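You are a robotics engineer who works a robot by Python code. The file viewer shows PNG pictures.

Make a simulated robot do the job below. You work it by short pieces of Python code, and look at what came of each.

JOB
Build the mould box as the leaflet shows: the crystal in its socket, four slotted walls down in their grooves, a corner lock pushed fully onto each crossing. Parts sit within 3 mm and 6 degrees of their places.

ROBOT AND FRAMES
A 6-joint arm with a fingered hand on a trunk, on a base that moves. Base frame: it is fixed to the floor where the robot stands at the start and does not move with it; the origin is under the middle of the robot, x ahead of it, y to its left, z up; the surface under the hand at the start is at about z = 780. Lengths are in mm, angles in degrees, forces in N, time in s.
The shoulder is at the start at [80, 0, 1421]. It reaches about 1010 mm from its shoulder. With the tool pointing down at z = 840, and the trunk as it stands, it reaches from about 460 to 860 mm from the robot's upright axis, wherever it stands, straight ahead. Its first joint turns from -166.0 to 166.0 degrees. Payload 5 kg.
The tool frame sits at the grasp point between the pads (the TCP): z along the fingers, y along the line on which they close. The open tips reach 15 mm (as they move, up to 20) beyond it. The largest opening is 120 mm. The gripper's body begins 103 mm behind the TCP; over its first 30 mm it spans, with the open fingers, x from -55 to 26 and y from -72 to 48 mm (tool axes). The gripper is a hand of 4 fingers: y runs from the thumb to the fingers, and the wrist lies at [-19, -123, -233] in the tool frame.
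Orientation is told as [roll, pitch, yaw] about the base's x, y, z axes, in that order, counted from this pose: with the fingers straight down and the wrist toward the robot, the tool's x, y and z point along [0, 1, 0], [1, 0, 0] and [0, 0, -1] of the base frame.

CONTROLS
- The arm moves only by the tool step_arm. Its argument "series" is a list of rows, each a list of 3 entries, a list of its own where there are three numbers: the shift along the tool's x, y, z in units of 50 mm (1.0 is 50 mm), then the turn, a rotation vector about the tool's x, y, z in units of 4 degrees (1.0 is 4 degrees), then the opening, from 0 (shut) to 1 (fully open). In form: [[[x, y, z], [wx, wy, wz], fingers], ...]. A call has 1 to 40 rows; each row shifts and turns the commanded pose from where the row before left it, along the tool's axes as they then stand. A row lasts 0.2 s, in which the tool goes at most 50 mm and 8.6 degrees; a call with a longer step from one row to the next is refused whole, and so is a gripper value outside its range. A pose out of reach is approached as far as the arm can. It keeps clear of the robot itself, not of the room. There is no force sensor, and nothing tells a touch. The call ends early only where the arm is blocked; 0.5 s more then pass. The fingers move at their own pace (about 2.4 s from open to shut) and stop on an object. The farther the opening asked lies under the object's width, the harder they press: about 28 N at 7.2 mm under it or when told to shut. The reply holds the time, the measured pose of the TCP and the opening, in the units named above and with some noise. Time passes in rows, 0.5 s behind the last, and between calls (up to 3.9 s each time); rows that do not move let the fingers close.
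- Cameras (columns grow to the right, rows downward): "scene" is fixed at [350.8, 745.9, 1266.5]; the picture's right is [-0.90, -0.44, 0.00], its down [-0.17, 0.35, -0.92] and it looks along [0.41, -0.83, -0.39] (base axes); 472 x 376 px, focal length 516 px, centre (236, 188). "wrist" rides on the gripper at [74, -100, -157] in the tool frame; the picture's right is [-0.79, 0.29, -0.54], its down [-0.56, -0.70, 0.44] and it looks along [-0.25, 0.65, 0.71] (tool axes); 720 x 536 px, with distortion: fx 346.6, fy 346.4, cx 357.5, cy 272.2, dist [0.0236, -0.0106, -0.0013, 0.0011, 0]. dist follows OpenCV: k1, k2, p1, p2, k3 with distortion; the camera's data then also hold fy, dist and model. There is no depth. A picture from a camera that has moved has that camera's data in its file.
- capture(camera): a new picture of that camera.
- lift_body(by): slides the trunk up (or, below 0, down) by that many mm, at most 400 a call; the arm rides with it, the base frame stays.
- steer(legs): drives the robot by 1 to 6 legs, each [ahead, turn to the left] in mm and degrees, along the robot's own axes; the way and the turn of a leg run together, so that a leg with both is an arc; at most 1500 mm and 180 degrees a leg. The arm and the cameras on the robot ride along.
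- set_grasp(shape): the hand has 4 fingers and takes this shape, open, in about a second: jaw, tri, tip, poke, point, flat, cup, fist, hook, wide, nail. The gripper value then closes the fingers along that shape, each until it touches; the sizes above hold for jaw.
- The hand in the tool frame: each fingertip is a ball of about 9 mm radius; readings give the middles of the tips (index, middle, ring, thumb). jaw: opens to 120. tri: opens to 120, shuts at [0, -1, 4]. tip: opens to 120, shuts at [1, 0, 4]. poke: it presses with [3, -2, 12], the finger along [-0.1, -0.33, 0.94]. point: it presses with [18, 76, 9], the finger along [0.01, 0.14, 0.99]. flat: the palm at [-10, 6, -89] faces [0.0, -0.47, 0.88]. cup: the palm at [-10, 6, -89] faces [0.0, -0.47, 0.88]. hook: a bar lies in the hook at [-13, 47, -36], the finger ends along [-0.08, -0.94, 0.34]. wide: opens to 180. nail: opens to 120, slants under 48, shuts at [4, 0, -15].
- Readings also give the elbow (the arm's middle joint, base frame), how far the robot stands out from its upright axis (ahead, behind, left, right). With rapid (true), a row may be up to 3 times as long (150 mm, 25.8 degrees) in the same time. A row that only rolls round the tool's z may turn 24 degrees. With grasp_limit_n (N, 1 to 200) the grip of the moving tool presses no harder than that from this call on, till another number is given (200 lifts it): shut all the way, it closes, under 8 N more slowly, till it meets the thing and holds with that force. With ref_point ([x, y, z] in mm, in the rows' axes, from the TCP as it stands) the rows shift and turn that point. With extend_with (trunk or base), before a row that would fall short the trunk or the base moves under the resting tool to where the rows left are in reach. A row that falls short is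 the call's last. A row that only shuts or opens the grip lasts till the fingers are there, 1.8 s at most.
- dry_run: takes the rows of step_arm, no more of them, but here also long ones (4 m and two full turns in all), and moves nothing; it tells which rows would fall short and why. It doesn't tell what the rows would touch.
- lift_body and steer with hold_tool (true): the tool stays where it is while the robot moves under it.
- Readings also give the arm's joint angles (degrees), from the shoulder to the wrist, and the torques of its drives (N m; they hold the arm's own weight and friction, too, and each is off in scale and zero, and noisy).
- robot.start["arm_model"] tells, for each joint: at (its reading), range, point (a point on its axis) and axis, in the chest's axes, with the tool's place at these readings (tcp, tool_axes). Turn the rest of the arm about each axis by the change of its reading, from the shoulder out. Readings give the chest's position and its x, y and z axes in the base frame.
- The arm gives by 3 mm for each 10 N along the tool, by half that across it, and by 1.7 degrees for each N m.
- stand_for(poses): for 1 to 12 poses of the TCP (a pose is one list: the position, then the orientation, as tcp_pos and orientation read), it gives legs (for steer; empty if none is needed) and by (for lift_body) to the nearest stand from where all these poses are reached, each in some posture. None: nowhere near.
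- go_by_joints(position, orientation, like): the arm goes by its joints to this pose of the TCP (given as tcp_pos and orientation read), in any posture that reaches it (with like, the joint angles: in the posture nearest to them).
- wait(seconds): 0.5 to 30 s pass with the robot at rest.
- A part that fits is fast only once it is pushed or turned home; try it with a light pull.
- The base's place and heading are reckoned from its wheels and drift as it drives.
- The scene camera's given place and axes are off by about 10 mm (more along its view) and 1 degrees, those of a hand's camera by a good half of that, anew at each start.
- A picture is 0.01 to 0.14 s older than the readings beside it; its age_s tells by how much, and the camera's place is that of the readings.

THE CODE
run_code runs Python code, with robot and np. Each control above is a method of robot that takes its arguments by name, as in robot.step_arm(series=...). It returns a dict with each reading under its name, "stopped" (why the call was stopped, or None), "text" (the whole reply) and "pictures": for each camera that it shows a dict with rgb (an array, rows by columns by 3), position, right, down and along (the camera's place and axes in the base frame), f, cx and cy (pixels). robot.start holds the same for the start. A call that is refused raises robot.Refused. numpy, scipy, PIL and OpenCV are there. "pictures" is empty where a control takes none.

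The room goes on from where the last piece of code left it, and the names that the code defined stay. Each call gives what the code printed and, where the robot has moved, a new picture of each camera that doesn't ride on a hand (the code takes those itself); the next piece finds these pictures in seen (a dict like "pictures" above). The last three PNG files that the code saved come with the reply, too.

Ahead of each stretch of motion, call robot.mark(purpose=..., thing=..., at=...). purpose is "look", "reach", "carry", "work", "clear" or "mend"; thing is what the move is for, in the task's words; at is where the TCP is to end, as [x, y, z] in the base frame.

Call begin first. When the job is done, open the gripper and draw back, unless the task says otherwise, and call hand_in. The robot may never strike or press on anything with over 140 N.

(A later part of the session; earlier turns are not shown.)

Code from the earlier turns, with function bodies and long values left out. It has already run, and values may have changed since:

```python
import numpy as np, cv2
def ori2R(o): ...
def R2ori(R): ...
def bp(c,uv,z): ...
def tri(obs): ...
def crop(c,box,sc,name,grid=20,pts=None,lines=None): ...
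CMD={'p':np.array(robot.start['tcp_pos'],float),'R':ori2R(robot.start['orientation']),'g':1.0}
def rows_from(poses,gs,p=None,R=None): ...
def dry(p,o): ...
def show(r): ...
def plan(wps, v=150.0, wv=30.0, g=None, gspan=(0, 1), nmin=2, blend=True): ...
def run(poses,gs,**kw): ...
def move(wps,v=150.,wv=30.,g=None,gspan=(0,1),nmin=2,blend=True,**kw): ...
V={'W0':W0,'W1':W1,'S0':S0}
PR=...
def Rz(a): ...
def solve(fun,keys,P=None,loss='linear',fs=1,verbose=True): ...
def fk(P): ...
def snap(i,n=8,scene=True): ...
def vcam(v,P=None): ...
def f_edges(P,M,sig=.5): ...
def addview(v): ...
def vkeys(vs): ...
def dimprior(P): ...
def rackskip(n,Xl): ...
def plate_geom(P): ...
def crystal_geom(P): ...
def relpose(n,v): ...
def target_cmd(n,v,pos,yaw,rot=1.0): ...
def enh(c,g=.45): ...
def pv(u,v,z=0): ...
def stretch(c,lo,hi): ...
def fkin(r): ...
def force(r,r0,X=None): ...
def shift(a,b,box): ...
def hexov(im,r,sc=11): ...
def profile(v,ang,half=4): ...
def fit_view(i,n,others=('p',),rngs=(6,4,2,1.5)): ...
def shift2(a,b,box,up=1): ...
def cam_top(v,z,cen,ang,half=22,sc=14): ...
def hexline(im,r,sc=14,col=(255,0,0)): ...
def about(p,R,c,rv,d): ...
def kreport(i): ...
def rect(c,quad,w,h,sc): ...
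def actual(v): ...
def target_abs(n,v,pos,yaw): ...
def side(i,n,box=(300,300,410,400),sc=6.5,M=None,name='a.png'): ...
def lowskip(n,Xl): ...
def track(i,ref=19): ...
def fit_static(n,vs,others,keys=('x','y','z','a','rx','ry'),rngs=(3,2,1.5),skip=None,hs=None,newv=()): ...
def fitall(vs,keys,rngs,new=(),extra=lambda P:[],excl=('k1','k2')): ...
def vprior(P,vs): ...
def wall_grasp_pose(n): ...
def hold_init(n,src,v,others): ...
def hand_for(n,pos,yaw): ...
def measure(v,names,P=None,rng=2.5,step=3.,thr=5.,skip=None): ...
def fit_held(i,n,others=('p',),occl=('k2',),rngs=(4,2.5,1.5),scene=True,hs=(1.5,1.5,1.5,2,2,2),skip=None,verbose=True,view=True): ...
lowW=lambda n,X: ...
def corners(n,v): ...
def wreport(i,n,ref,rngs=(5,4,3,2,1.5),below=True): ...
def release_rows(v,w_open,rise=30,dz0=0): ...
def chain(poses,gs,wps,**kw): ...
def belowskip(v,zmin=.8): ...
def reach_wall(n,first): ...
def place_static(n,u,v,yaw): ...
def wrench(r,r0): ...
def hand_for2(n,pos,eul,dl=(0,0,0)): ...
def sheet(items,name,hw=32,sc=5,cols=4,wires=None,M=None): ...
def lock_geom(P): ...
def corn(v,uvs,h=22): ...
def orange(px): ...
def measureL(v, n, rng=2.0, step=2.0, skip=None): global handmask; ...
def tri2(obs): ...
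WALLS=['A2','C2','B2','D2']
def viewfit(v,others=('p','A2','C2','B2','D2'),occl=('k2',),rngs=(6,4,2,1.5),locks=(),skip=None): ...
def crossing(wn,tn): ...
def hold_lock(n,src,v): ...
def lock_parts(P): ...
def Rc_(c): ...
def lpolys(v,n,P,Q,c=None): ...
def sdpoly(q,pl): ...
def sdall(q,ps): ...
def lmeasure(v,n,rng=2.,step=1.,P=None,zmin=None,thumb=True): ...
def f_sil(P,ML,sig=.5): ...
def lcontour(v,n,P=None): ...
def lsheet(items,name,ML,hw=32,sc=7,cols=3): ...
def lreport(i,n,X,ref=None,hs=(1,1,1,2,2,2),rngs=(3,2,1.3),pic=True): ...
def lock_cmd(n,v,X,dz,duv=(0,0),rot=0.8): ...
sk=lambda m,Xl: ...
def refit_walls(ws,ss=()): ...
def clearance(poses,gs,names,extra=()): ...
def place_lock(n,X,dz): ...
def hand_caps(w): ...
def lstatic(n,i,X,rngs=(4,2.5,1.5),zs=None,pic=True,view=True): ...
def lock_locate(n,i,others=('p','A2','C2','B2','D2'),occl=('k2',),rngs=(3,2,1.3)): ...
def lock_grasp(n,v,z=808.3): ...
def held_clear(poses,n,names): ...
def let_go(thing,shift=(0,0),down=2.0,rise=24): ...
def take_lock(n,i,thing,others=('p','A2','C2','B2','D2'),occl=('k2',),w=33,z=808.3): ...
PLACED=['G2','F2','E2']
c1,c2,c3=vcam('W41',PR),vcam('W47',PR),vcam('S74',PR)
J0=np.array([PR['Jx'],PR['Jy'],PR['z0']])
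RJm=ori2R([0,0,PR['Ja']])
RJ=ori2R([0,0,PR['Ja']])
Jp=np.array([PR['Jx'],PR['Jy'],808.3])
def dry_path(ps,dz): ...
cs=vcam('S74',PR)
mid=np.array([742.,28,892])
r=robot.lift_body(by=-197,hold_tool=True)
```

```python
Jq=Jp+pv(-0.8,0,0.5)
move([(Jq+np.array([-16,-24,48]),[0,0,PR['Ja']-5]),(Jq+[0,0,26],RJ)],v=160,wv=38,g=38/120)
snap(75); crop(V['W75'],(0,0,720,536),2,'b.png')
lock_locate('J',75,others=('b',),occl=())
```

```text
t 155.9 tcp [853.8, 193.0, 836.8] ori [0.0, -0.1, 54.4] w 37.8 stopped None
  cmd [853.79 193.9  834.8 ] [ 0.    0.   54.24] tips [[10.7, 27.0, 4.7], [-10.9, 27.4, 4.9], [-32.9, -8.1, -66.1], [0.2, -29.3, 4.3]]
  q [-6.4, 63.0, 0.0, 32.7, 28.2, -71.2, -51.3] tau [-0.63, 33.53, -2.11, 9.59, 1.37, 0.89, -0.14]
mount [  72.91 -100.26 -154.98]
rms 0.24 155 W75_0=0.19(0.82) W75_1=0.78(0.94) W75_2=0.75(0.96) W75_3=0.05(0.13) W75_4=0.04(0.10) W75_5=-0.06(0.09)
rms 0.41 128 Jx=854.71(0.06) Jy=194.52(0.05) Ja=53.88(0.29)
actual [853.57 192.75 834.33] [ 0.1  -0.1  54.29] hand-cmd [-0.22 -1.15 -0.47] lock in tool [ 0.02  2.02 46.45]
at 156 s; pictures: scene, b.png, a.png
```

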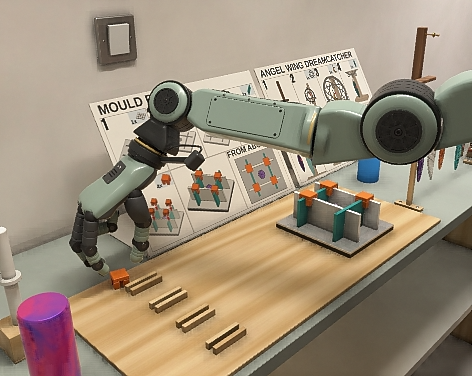

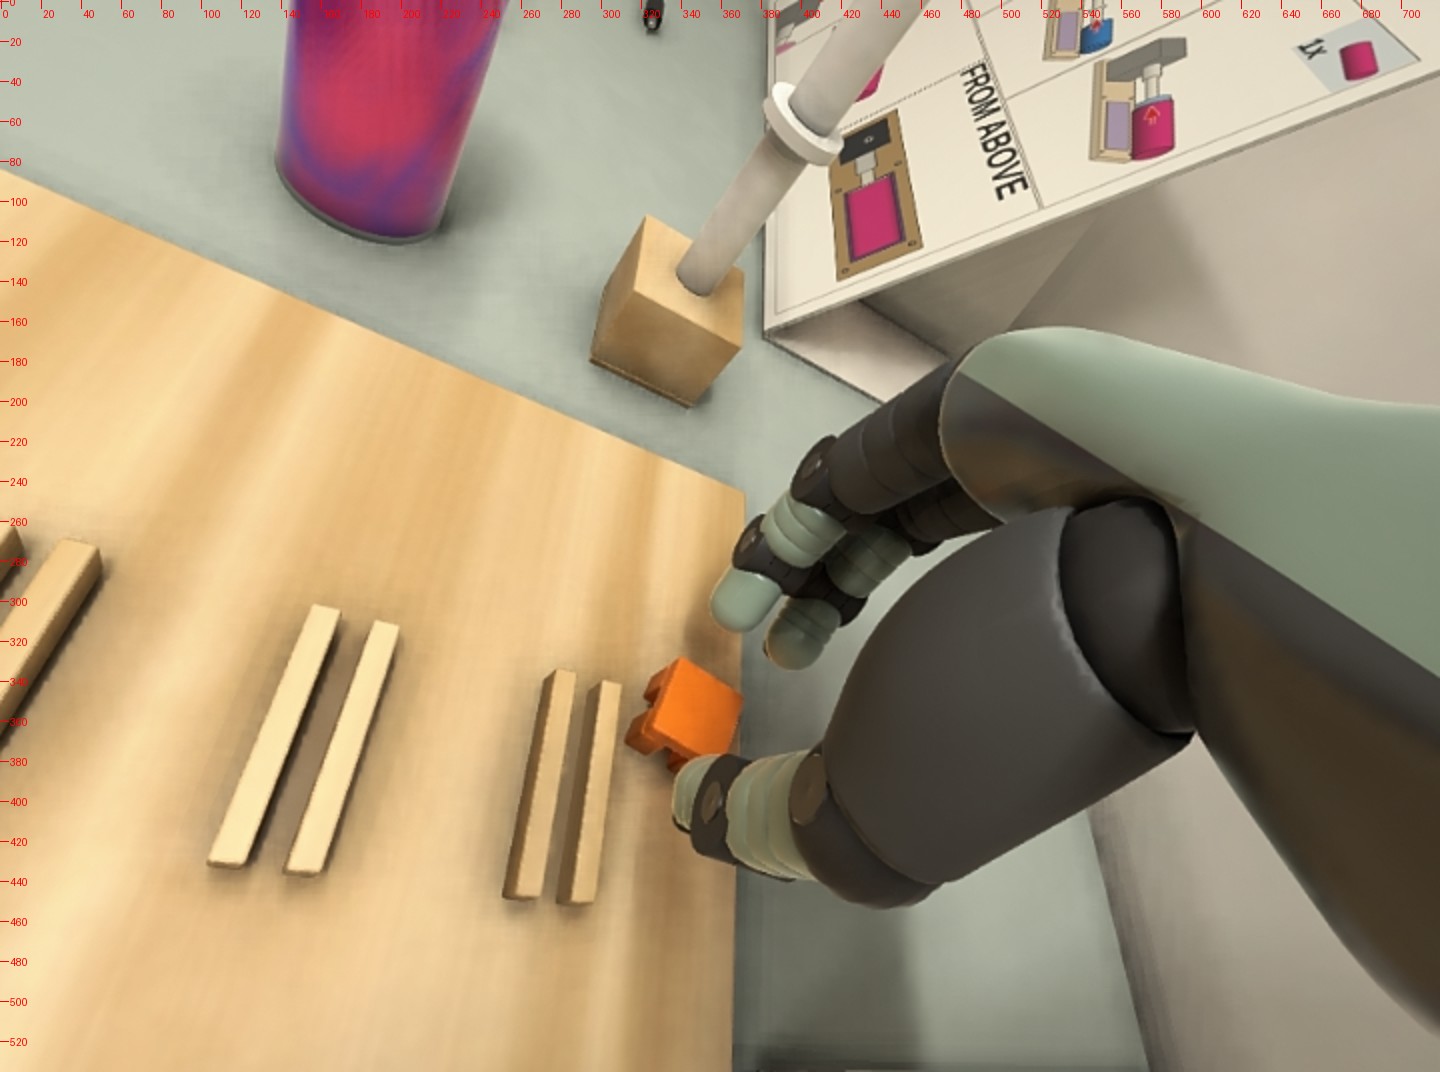

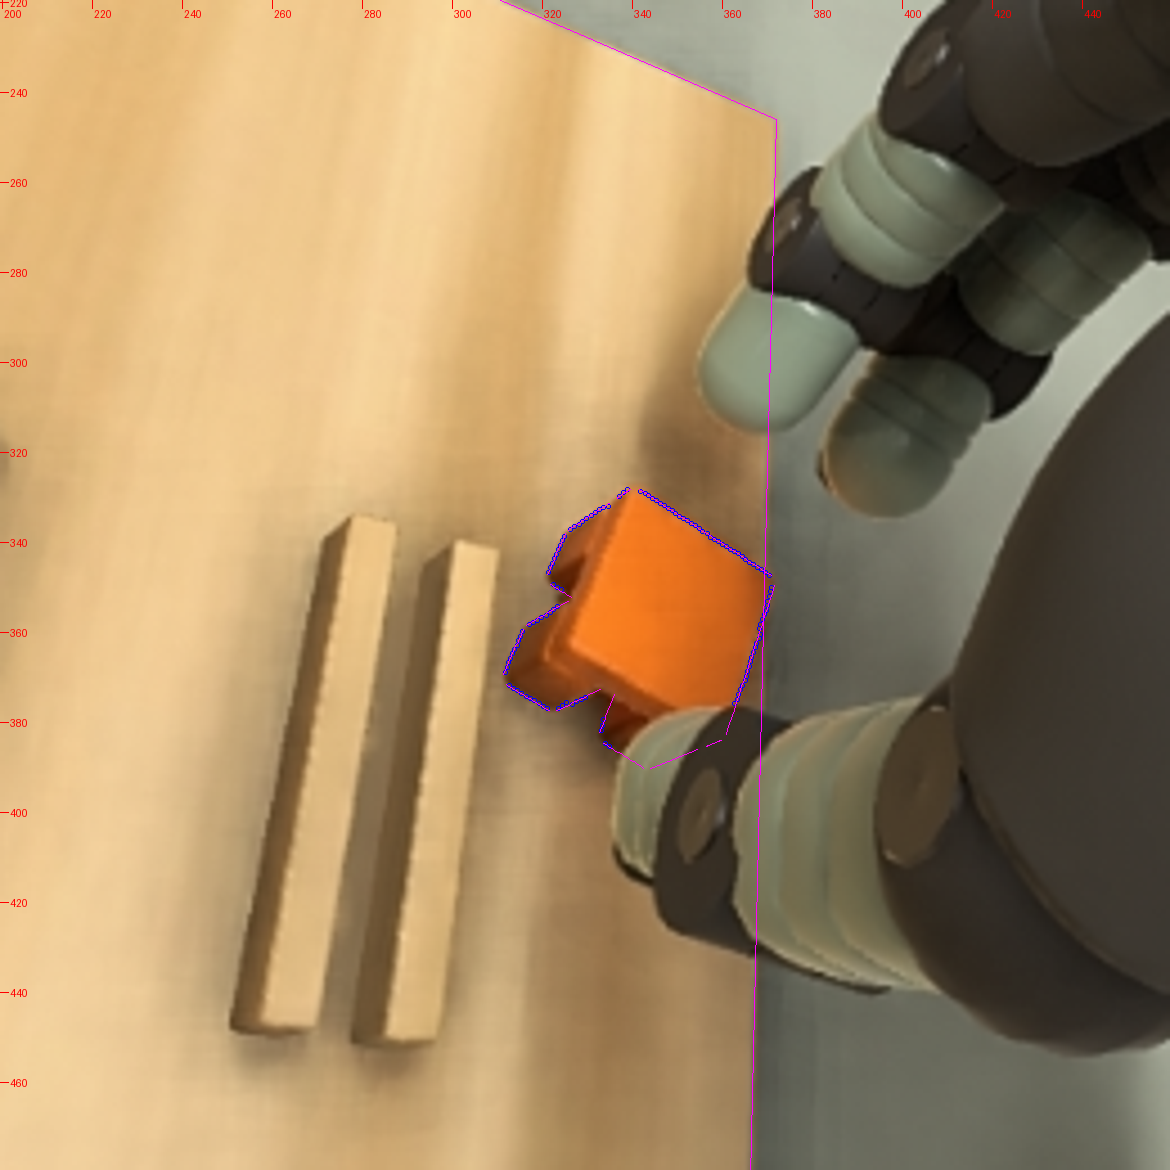

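```python
def jfit(w,fix=True):
    if fix: PR.update(Jx=854.55,Jy=193.7)
    for rng in (2.5,1.5):
        M=measure(w,['b'],rng=1.5,step=3); ML=lmeasure(w,'J',rng=rng); h0=np.array([PR['Jx'],PR['Jy']])
        solve(lambda P:np.r_[f_edges(P,M,.5),f_sil(P,ML,.5),vprior(P,[w]),(np.array([P['Jx'],P['Jy']])-h0)/(.2 if fix else 2)],vkeys([w])+['Jx','Jy','Ja'],loss='soft_l1',fs=.6,verbose=rng==1.5)
    pa_,Ra_=actual(w); print('actual',pa_,R2ori(Ra_),'hand-cmd',pa_-CMD['p'],'lock in tool',Ra_.T@(np.array([PR['Jx'],PR['Jy'],PR['z0']])-pa_))
jfit('W75')
pt,Rt=lock_grasp('J','W75'); t=robot.dry_run(series=rows_from([(pt,Rt)],[CMD['g']]))['text']; print(t)
if t.startswith('every row'):
    take_lock('J',76,'last corner lock, behind the far rack',others=('b',),occl=())
    jfit('W76',fix=False); hold_lock('J1','J','W76')
```

```text
rms 0.32 280 W75_0=-0.43(0.37) W75_1=-0.01(0.33) W75_2=1.58(0.43) W75_3=0.11(0.15) W75_4=0.02(0.11) W75_5=-0.06(0.11) Jx=854.66(0.22) Jy=193.98(0.24) Ja=53.98(0.31)
actual [852.95 191.96 835.16] [ 0.12 -0.16 54.29] hand-cmd [-0.84 -1.94  0.36] lock in tool [-0.31  2.5  47.29]
every row is in reach
fingertips at the last pose, as now bent (base frame): [[864.0, 224.0, 803.0], [882.0, 212.0, 803.0], [879.0, 170.0, 874.0], [840.0, 172.0, 804.0]]
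[855.73 196.24 807.94] [-0.12  0.16 53.93]
t 158.6 tcp [855.3, 195.1, 808.0] ori [-0.5, 0.1, 53.8] w 20.3 stopped None
  cmd [855.73 196.24 807.94] [-0.12  0.16 53.93] tips [[11.6, 19.7, 4.6], [-12.6, 20.7, 4.0], [-32.3, -7.7, -74.4], [-0.2, -19.9, 2.5]]
  q [-6.8, 64.0, 0.0, 25.9, 28.5, -65.5, -53.4] tau [-1.05, 33.8, -2.52, 8.79, 1.06, 0.92, -0.2]
mount [  72.07  -98.88 -157.56]
rms 0.2 166 W76_0=0.03(0.78) W76_1=0.10(0.63) W76_2=0.11(0.58) W76_3=0.03(0.12) W76_4=0.10(0.13) W76_5=-0.10(0.13)
rms 0.71 120 Jx=856.66(0.07) Jy=195.83(0.06) Ja=54.24(0.34)
actual [856.33 195.43 807.59] [-0.29  0.04 53.79] hand-cmd [ 0.6  -0.81 -0.35] lock in tool [ 0.07  0.54 19.7 ]
J1 [  0.54   0.07 -19.7 ] 0.2916197305928302 -0.040187762573618835 0.45433806453864134
rms 0.44 284 W76_0=-0.21(0.83) W76_1=-1.47(0.63) W76_2=1.61(0.39) W76_3=0.05(0.16) W76_4=0.15(0.15) W76_5=-0.04(0.14) Jx=857.50(0.86) Jy=194.73(0.55) Ja=54.60(0.35)
actual [856.08 193.85 809.08] [-0.23  0.05 53.85] hand-cmd [ 0.35 -2.39  1.15] lock in tool [-0.54  1.57 21.2 ]
J1 [  1.57  -0.54 -21.2 ] 0.23371707116461854 -0.056113872695461274 0.7469473766732345
at 159 s; pictures: scene, a.png
```

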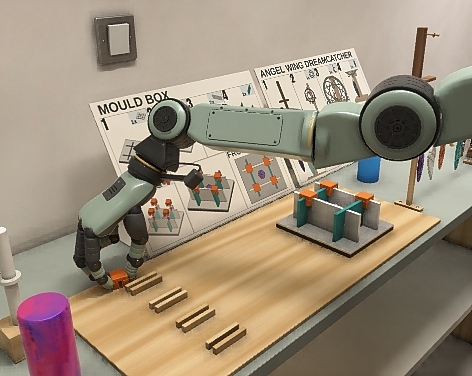

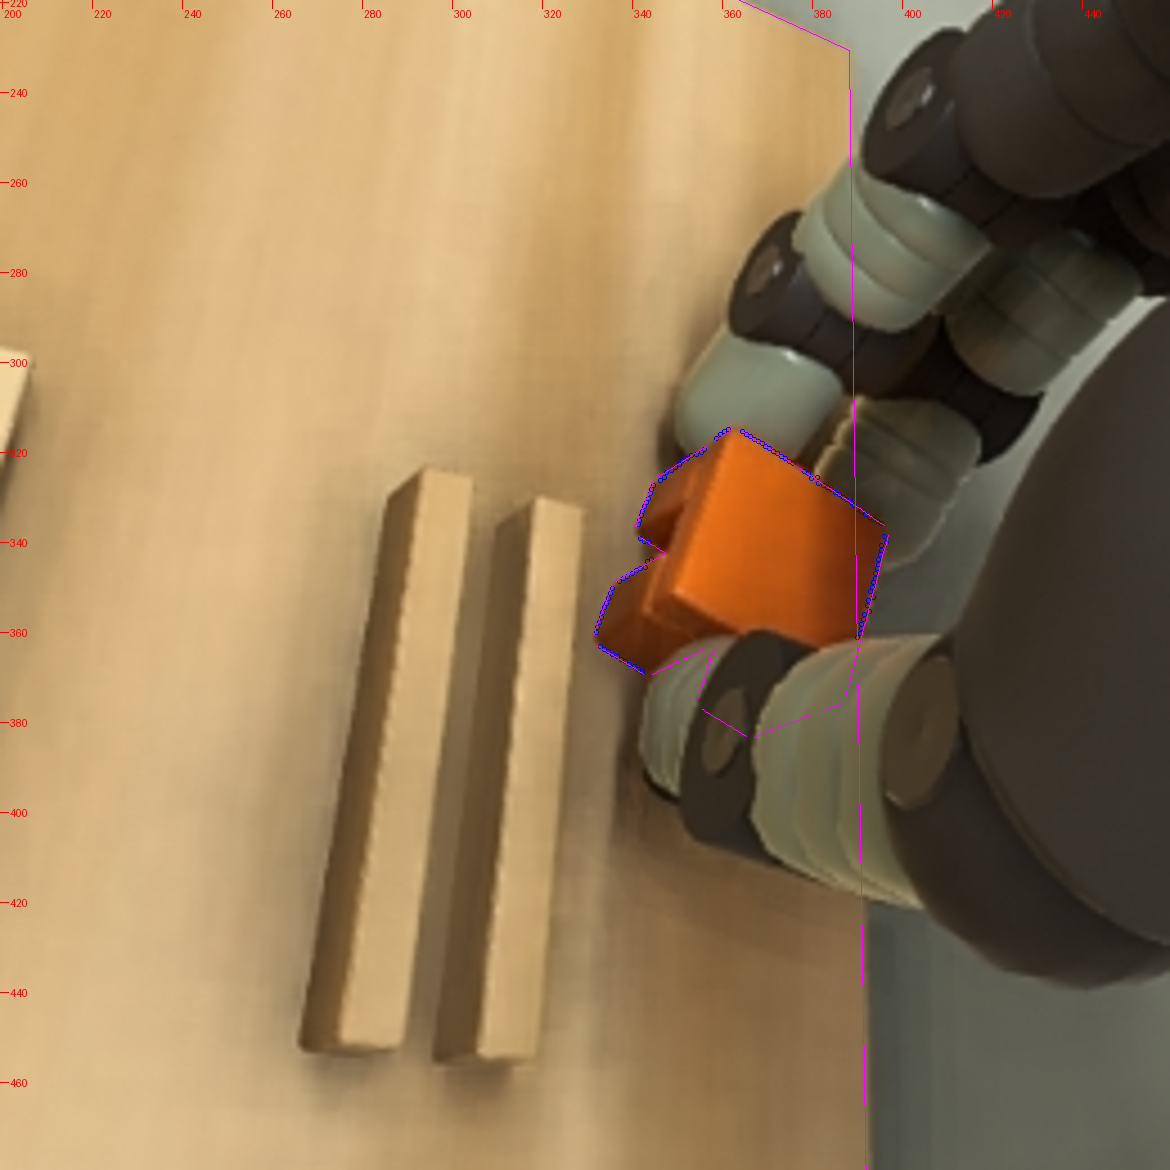

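```python
PR.update(J1x=1.0,J1y=-0.3,J1z=-20.5,J1a=0.5,J1rx=0.,J1ry=0.)
X=crossing('C2','D2')[0]
pt,Rt=hand_for('J1',(X[0],X[1],X[2]+4.5),0); pt=pt-pv(0.6,0.0,0); print(pt,R2ori(Rt))
p0=CMD['p'].copy(); R=CMD['R']
poses,gs=plan([(p0+[-2,-2,24],R),(p0+[-50,-48,58],[0,0,42]),(pt+pv(45,105,14),[0,0,-2]),(pt+pv(5,14,9),[0,0,-17]),(pt,Rt)],v=170,wv=38)
print([float(c[0]) for c in clearance(poses,[23/120]*len(poses),WALLS+PLACED)],held_clear(poses,'J1',WALLS+PLACED))
t=robot.dry_run(series=rows_from(poses,gs))['text']; print(t)
if t.startswith('every row'):
    robot.mark(purpose='carry',thing='corner lock to the near left crossing',at=[float(x) for x in pt])
    run(poses,gs); snap(77); d,e=lreport(77,'J1',X,hs=(1.5,1.5,1.5,2,2,2))
    M=refit_walls(['W74','W77']); X=crossing('C2','D2')[0]
    d,e=lreport(77,'J1',X)
```

```text
[562.2  -98.2  882.31] [  0.     0.   -18.71]
[297.9, 286.0, 257.0, 230.7, 207.5, 183.8, 159.9, 137.8, 117.3, 93.5, 66.8, 42.3, 25.7, 19.0, 11.5] [342.5, 327.2, 293.0, 260.8, 230.2, 199.7, 169.8, 141.3, 114.4, 91.4, 66.6, 36.2, 17.1, 13.3, 4.5]
every row is in reach
fingertips at the last pose, as now bent (base frame): [[585.0, -94.0, 878.0], [578.0, -116.0, 879.0], [545.0, -127.0, 957.0], [544.0, -92.0, 880.0]]
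t 162.3 tcp [563.4, -98.3, 883.2] ori [-0.1, 0.0, -18.8] w 19.8 stopped None
  cmd [562.2  -98.2  882.31] [  0.     0.   -18.71] tips [[10.5, 18.8, 5.3], [-10.6, 19.7, 3.6], [-34.0, -4.9, -78.1], [-1.0, -20.1, 3.7]]
  q [12.2, 17.0, 0.0, 131.3, -4.2, -111.4, 3.7] tau [-1.49, 17.42, -2.33, 6.4, -0.1, 1.49, -0.19]
mount [  72.04 -101.31 -156.23]
rms 0.58 230 W77_0=1.24(0.08) W77_1=0.71(0.09) W77_2=0.70(0.14) W77_3=-0.08(0.07) W77_4=0.10(0.06) W77_5=-0.03(0.04)
rms 0.58 388 J1x=0.57(0.25) J1y=-0.62(0.16) J1z=-19.98(0.32) J1a=1.26(0.42) J1rx=-1.17(0.60) J1ry=0.13(0.75) W77_0=1.22(0.09) W77_1=0.73(0.11) W77_2=0.77(0.14) W77_3=-0.07(0.07) W77_4=0.10(0.06) W77_5=-0.03(0.04)
W77p 80 0.12 | W77A2 20 0.16 | W77C2 44 0.25 | W77B2 39 0.10 | W77D2 41 0.15 || W77J1 120 0.13 | S77J1 32 0.20
lock - crossing [-0.12  0.99  4.8 ] tilt/yaw [-1.14  0.03  0.91]  hand-cmd (plate) [ 0.88  1.3  -0.23]
W74p 90 0.10 | W74A2 28 0.06 | W74C2 87 0.10 | W74B2 39 0.09 | W74D2 68 0.25 | W77p 70 0.13 | W77A2 21 0.11 | W77C2 48 0.22 | W77B2 40 0.10 | W77D2 41 0.10
A2 [ -0.02 -33.23  -3.89] [ 0.    0.29 90.24]
C2 [-0.03 33.13 -3.8 ] [ 0.08 -0.06 90.24]
B2 [41.69  0.24 -4.06] [ 0.24  0.28 -0.02]
D2 [-41.26  -0.58  -4.02] [-0.44 -0.16  0.17]
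('A2', 'D2') [-41.33 -33.1   55.99]
('A2', 'B2') [ 41.97 -32.75  55.86]
('C2', 'B2') [42.   33.25 55.89]
('C2', 'D2') [-41.53  32.9   56.01]
rms 0.48 224 W77_0=1.20(0.07) W77_1=0.81(0.09) W77_2=0.77(0.13) W77_3=-0.11(0.07) W77_4=0.09(0.05) W77_5=-0.02(0.04)
rms 0.52 382 J1x=0.54(0.24) J1y=-0.61(0.15) J1z=-19.93(0.30) J1a=1.26(0.41) J1rx=-1.24(0.59) J1ry=0.07(0.74) W77_0=1.18(0.08) W77_1=0.81(0.11) W77_2=0.83(0.14) W77_3=-0.09(0.08) W77_4=0.08(0.06) W77_5=-0.01(0.04)
W77p 70 0.12 | W77A2 20 0.11 | W77C2 48 0.19 | W77B2 40 0.08 | W77D2 40 0.11 || W77J1 120 0.12 | S77J1 32 0.20
lock - crossing [-0.25  0.93  4.9 ] tilt/yaw [-1.23 -0.05  0.93]  hand-cmd (plate) [ 0.81  1.36 -0.17]
at 162 s; pictures: scene, c.png
```

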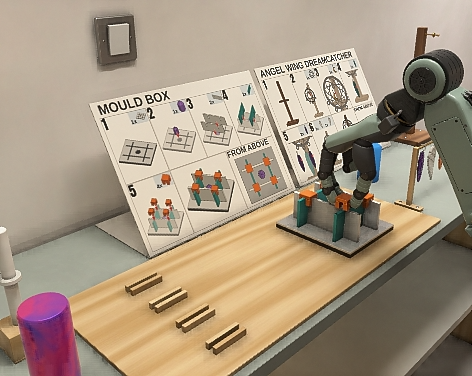

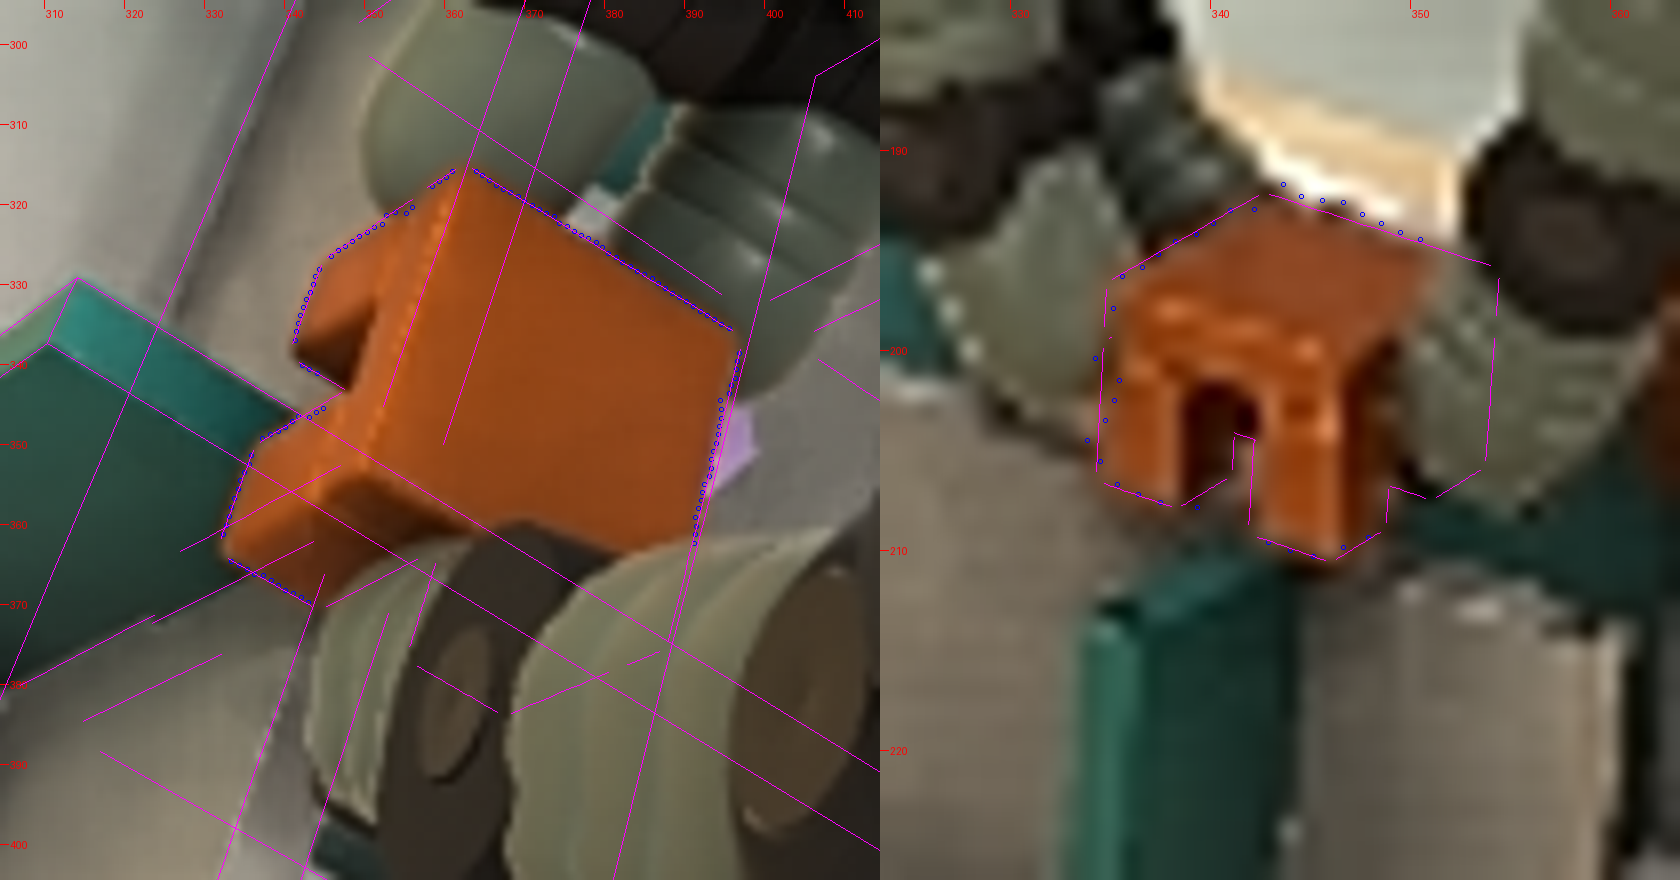

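```python
pt,Rt=lock_cmd('J1','W77',X,1.5,duv=(0,0.2),rot=0.7); print(pt-CMD['p'],R2ori(Rt))
robot.mark(purpose='carry',thing='corner lock onto the near left crossing',at=[float(x) for x in pt])
move([(pt,Rt)],v=15,wv=6); snap(78); d,e=lreport(78,'J1',X,'W77')
```

```text
[-0.07 -1.05 -3.42] [  0.86   0.05 -19.36]
t 163.1 tcp [563.3, -100.4, 879.4] ori [0.8, -0.1, -19.5] w 19.8 stopped None
  cmd [562.12 -99.25 878.9 ] [  0.86   0.05 -19.36] tips [[10.5, 18.8, 5.3], [-10.6, 19.7, 3.6], [-34.0, -4.9, -78.1], [-0.4, -19.2, 3.6]]
  q [12.4, 16.7, 0.0, 131.1, -4.0, -110.8, 4.6] tau [-1.99, 16.53, -2.13, 6.24, -0.06, 1.66, -0.09]
mount [  75.45 -100.56 -157.34]
rms 0.59 225 W78_0=0.44(0.07) W78_1=-1.13(0.09) W78_2=0.18(0.13) W78_3=-0.12(0.07) W78_4=0.11(0.05) W78_5=-0.02(0.04)
rms 0.51 378 J1x=0.63(0.24) J1y=-0.50(0.15) J1z=-20.15(0.29) J1a=0.63(0.40) J1rx=-1.16(0.55) J1ry=0.30(0.78) W78_0=0.43(0.08) W78_1=-1.12(0.10) W78_2=0.20(0.13) W78_3=-0.12(0.08) W78_4=0.11(0.06) W78_5=-0.02(0.04)
W78p 68 0.11 | W78A2 19 0.13 | W78C2 49 0.19 | W78B2 40 0.09 | W78D2 41 0.10 || W78J1 118 0.11 | S78J1 31 0.09
lock - crossing [ 0.6  -0.45  1.56] tilt/yaw [-0.58  0.2  -0.54]  hand-cmd (plate) [1.32 0.68 0.13]
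force [-1.21 -0.78  1.56]
at 163 s; pictures: scene, c.png
```

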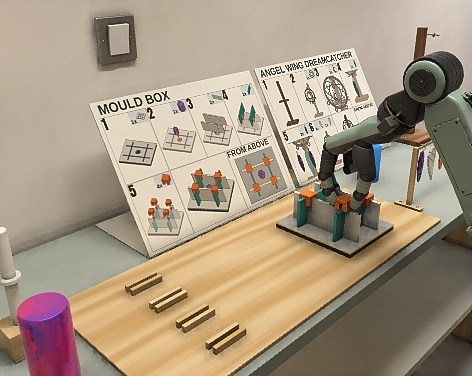

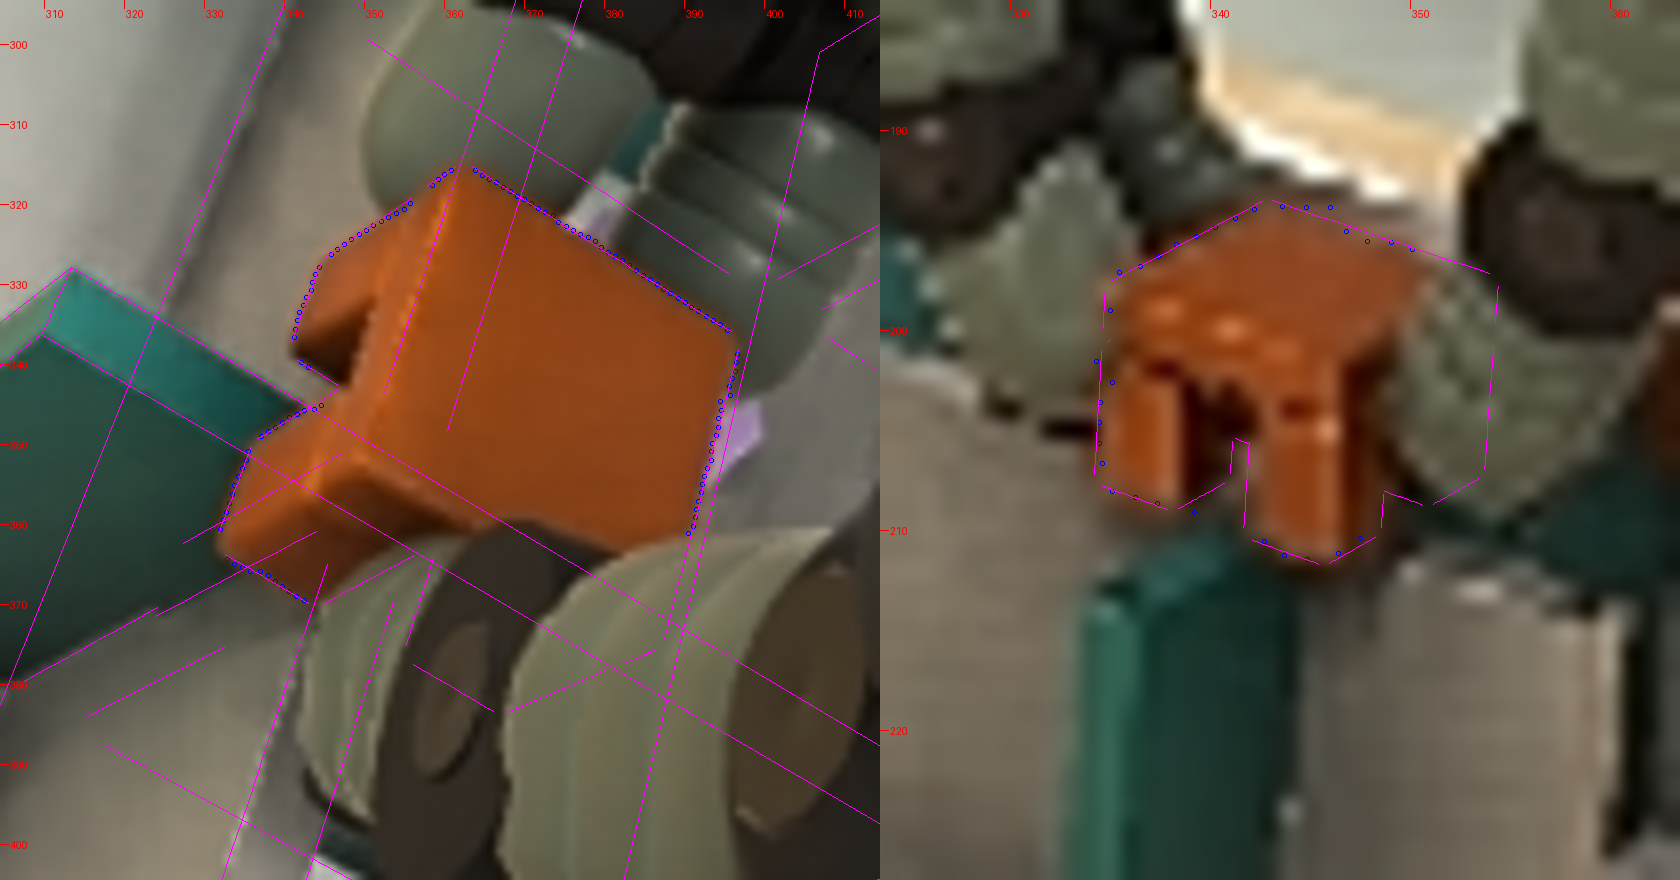

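```python
p0=CMD['p'].copy(); R=CMD['R']; q=p0+pv(-0.6,0.45,0)
robot.mark(purpose='carry',thing='corner lock onto the near left crossing',at=[float(x) for x in q+[0,0,-5]])
r=run([(q+[0,0,z],R) for z in (-.2,-1.2,-2.4,-3.6,-4.8)],[0]*5)
snap(79); d,e=lreport(79,'J1',X,'W78')
```

```text
t 164.4 tcp [562.3, -99.2, 874.9] ori [0.7, 0.0, -19.5] w 19.8 stopped None
  cmd [561.69 -98.63 874.1 ] [  0.86   0.05 -19.36] tips [[10.5, 18.8, 5.3], [-10.6, 19.7, 3.6], [-34.0, -4.9, -78.1], [-0.4, -19.2, 3.6]]
  q [12.3, 16.0, 0.0, 131.0, -4.0, -110.0, 4.7] tau [-1.48, 16.72, -2.08, 6.32, 0.0, 1.34, -0.15]
mount [  74.27  -99.77 -156.7 ]
rms 0.46 206 W79_0=0.25(0.07) W79_1=0.04(0.09) W79_2=1.29(0.13) W79_3=-0.01(0.07) W79_4=0.03(0.05) W79_5=0.06(0.04)
rms 0.55 359 J1x=0.50(0.27) J1y=-0.36(0.16) J1z=-19.87(0.30) J1a=0.62(0.41) J1rx=-0.75(0.58) J1ry=0.08(0.89) W79_0=0.25(0.08) W79_1=0.03(0.10) W79_2=1.27(0.14) W79_3=-0.01(0.07) W79_4=0.03(0.05) W79_5=0.07(0.05)
W79p 63 0.14 | W79A2 15 0.13 | W79C2 38 0.22 | W79B2 42 0.08 | W79D2 41 0.09 || W79J1 117 0.12 | S79J1 31 0.18
lock - crossing [-0.67  0.27 -2.21] tilt/yaw [-0.13  0.02 -0.52]  hand-cmd (plate) [0.81 0.82 0.87]
force [ 1.53  0.49 -0.87]
at 164 s; pictures: scene, c.png
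```

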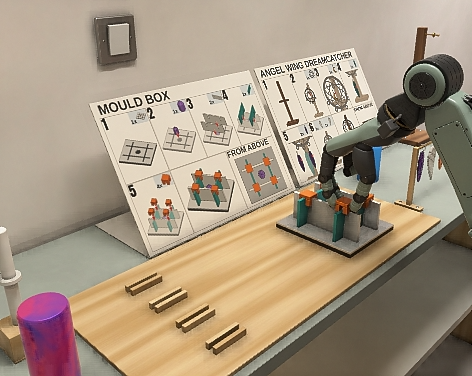

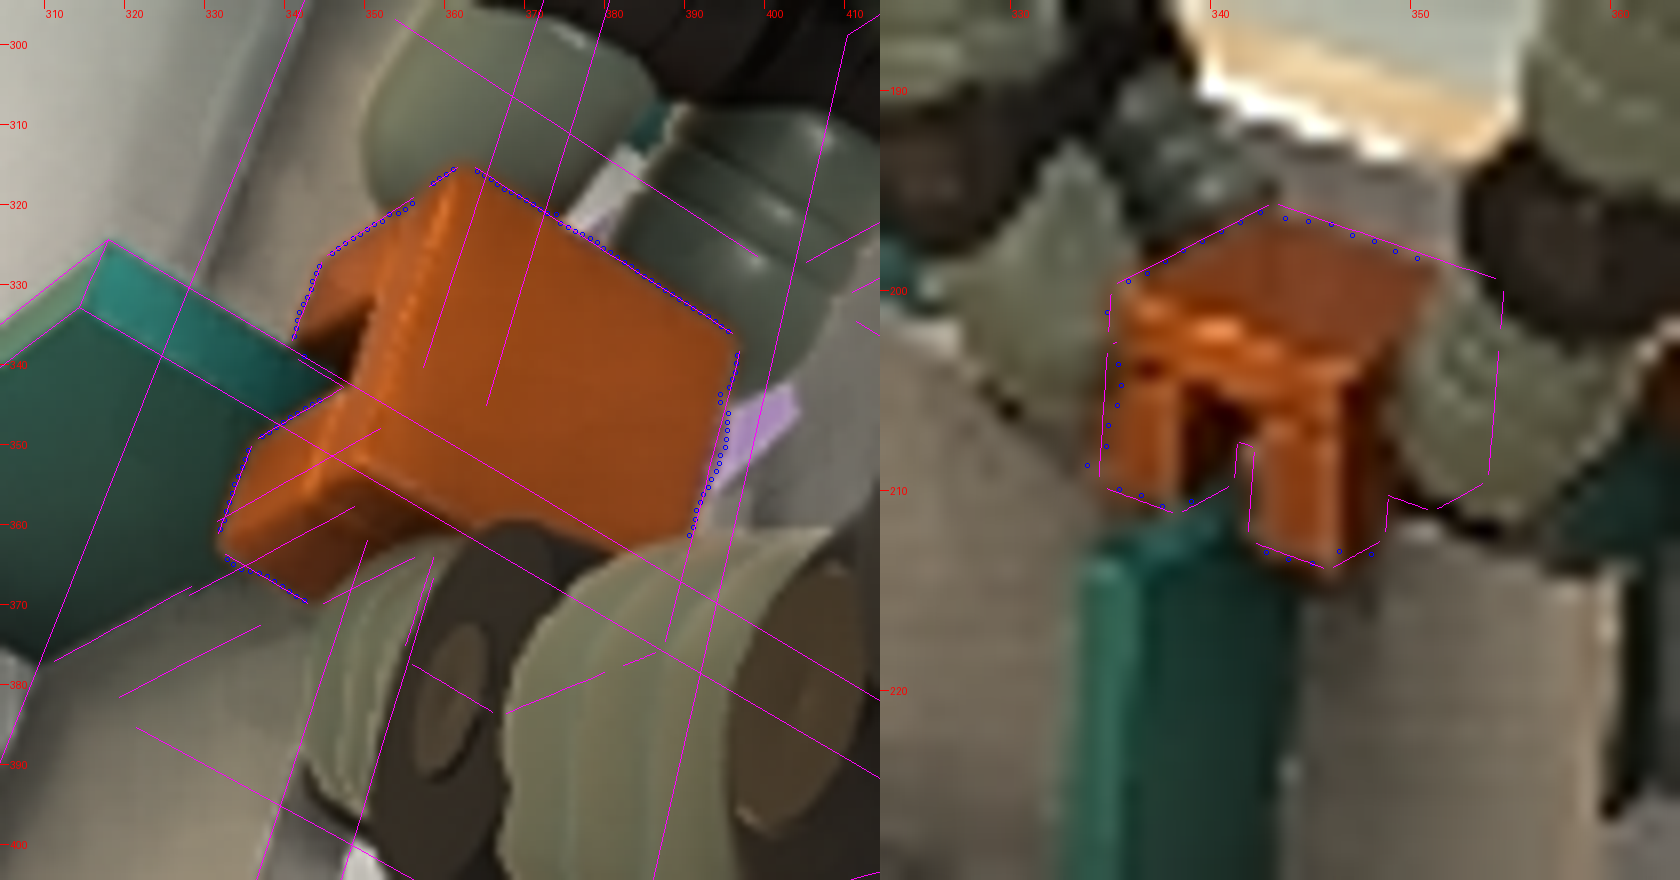

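```python
p0=CMD['p'].copy(); R=CMD['R']
run([(p0+pv(0.25,-0.1,-1.5),R)],[0]) if False else None
r=let_go('corner lock on the near left crossing',shift=(0.4,-0.1),down=3.2,rise=24)
place_lock('J2',X,-14); PLACED=['G2','F2','E2','J2']
snap(80); d,e=lstatic('J2',80,X,zs=(-7,-10,-14))
crop(V['W80'],(150,150,520,520),3.2,'a.png')
```

```text
t 166.8 tcp [562.8, -96.1, 894.1] ori [0.8, -0.1, -19.5] w 37.9 stopped None
  cmd [562.04 -98.85 894.9 ] [  0.86   0.05 -19.36] tips [[11.1, 27.0, 3.7], [-10.5, 26.6, 5.0], [-33.4, -8.1, -66.7], [0.6, -29.3, 3.4]]
  q [12.1, 18.7, 0.0, 131.9, -4.3, -113.6, 4.6] tau [-1.72, 17.48, -2.12, 5.78, 0.0, 1.41, -0.11]
mount [  73.06  -98.64 -158.57]
rms 0.63 191 W80_0=0.41(0.10) W80_1=0.14(0.12) W80_2=-1.23(0.17) W80_3=-0.06(0.07) W80_4=0.07(0.06) W80_5=0.17(0.05)
J2 lock - crossing [  0.23  -0.24 -14.1 ] tilt/yaw [-0.1  -0.05 -0.42] W80 106 0.13 | S80 28 0.19
at 167 s; pictures: scene, c.png, a.png
```

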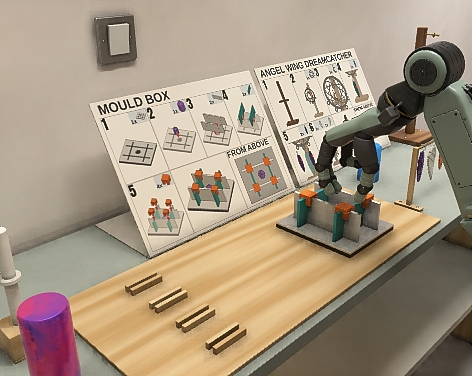

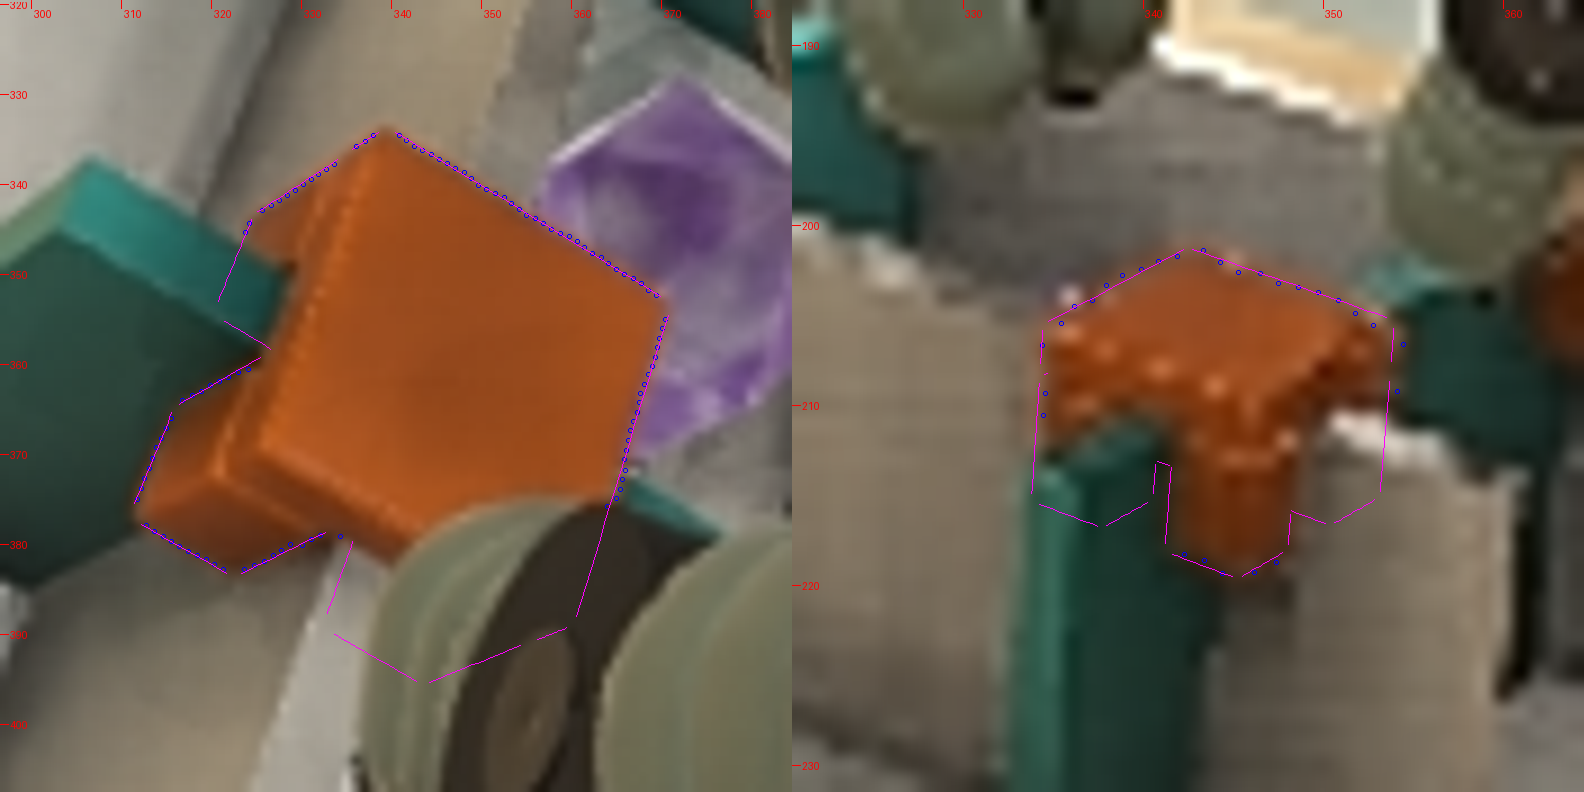

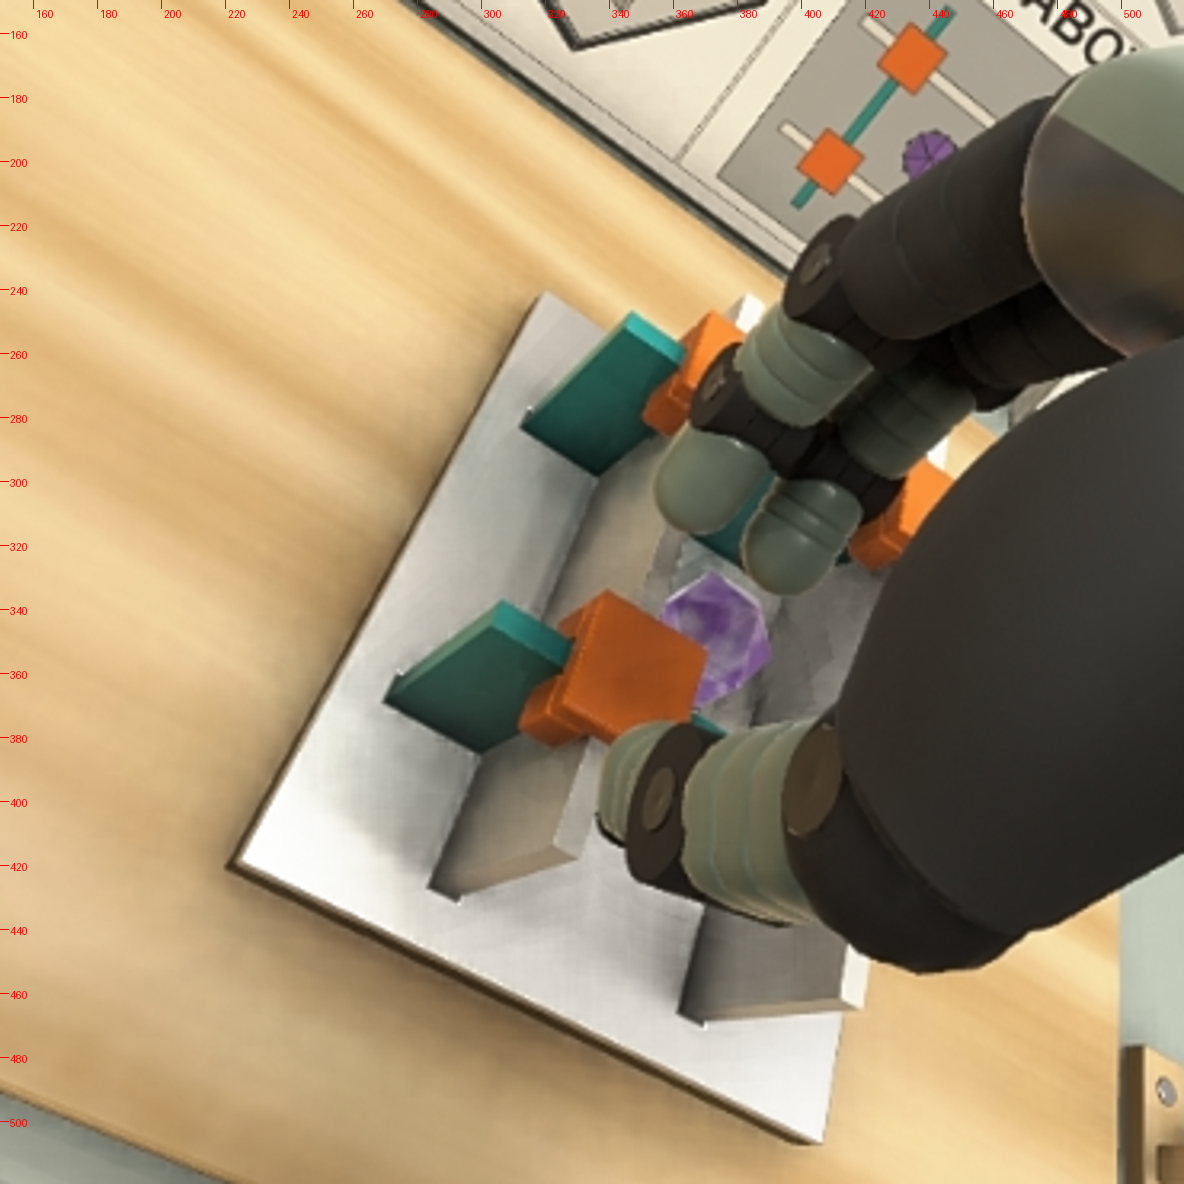

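```python
ZL=PR['J2z']+PR['Lh_']; print(ZL)
robot.mark(purpose='reach',thing='corner lock on the near left crossing, to press it home',at=[PR['J2x'],PR['J2y'],ZL+12])
r=robot.set_grasp(shape='poke'); show(r); print(r['text'])
snap(81); crop(V['W81'],(200,200,520,480),4,'a.png'); crop(V['S81'],(265,110,425,265),7,'b.png')
```

```text
863.8939101637808
t 168.4 tcp [562.9, -96.1, 894.3] ori [0.7, -0.1, -19.5] w 0.1 stopped None
  cmd [562.04 -98.85 894.9 ] [  0.86   0.05 -19.36] tips [[3.1, 5.4, 5.1], [-12.2, -3.3, -48.8], [-33.0, -7.4, -61.0], [11.8, -1.5, -46.1]]
  q [12.1, 18.7, 0.0, 131.9, -4.3, -113.6, 4.5] tau [-0.95, 16.82, -1.83, 6.01, 0.1, 1.69, -0.23]
t: 168.4
tcp_pos: [562.9, -96.1, 894.3]
orientation: [0.7, -0.1, -19.5]
gripper_width: 0.1
shape: poke
fingertips: [[3.1, 5.4, 5.1], [-12.2, -3.3, -48.8], [-33.0, -7.4, -61.0], [11.8, -1.5, -46.1]]
joint angles: [12.1, 18.7, 0.0, 131.9, -4.3, -113.6, 4.5]
joint torques: [-0.95, 16.82, -1.83, 6.01, 0.1, 1.69, -0.23]
elbow: [242.2, -35.2, 851.9]
trunk travel left (down, up): [-503.0, 337.0]
robot x, y, heading: [0.8, 2.4, -0.4]
stands out: [617.0, 296.0, 338.0, 338.0]
chest position: [-0.4, -0.0, 1223.3]
chest axes: [[1.0, 0.0, 0.0], [0.0, 1.0, 0.0], [0.0, 0.0, 1.0]]
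mount [  72.72  -98.83 -158.6 ]
at 168 s; pictures: scene, a.png, b.png
```

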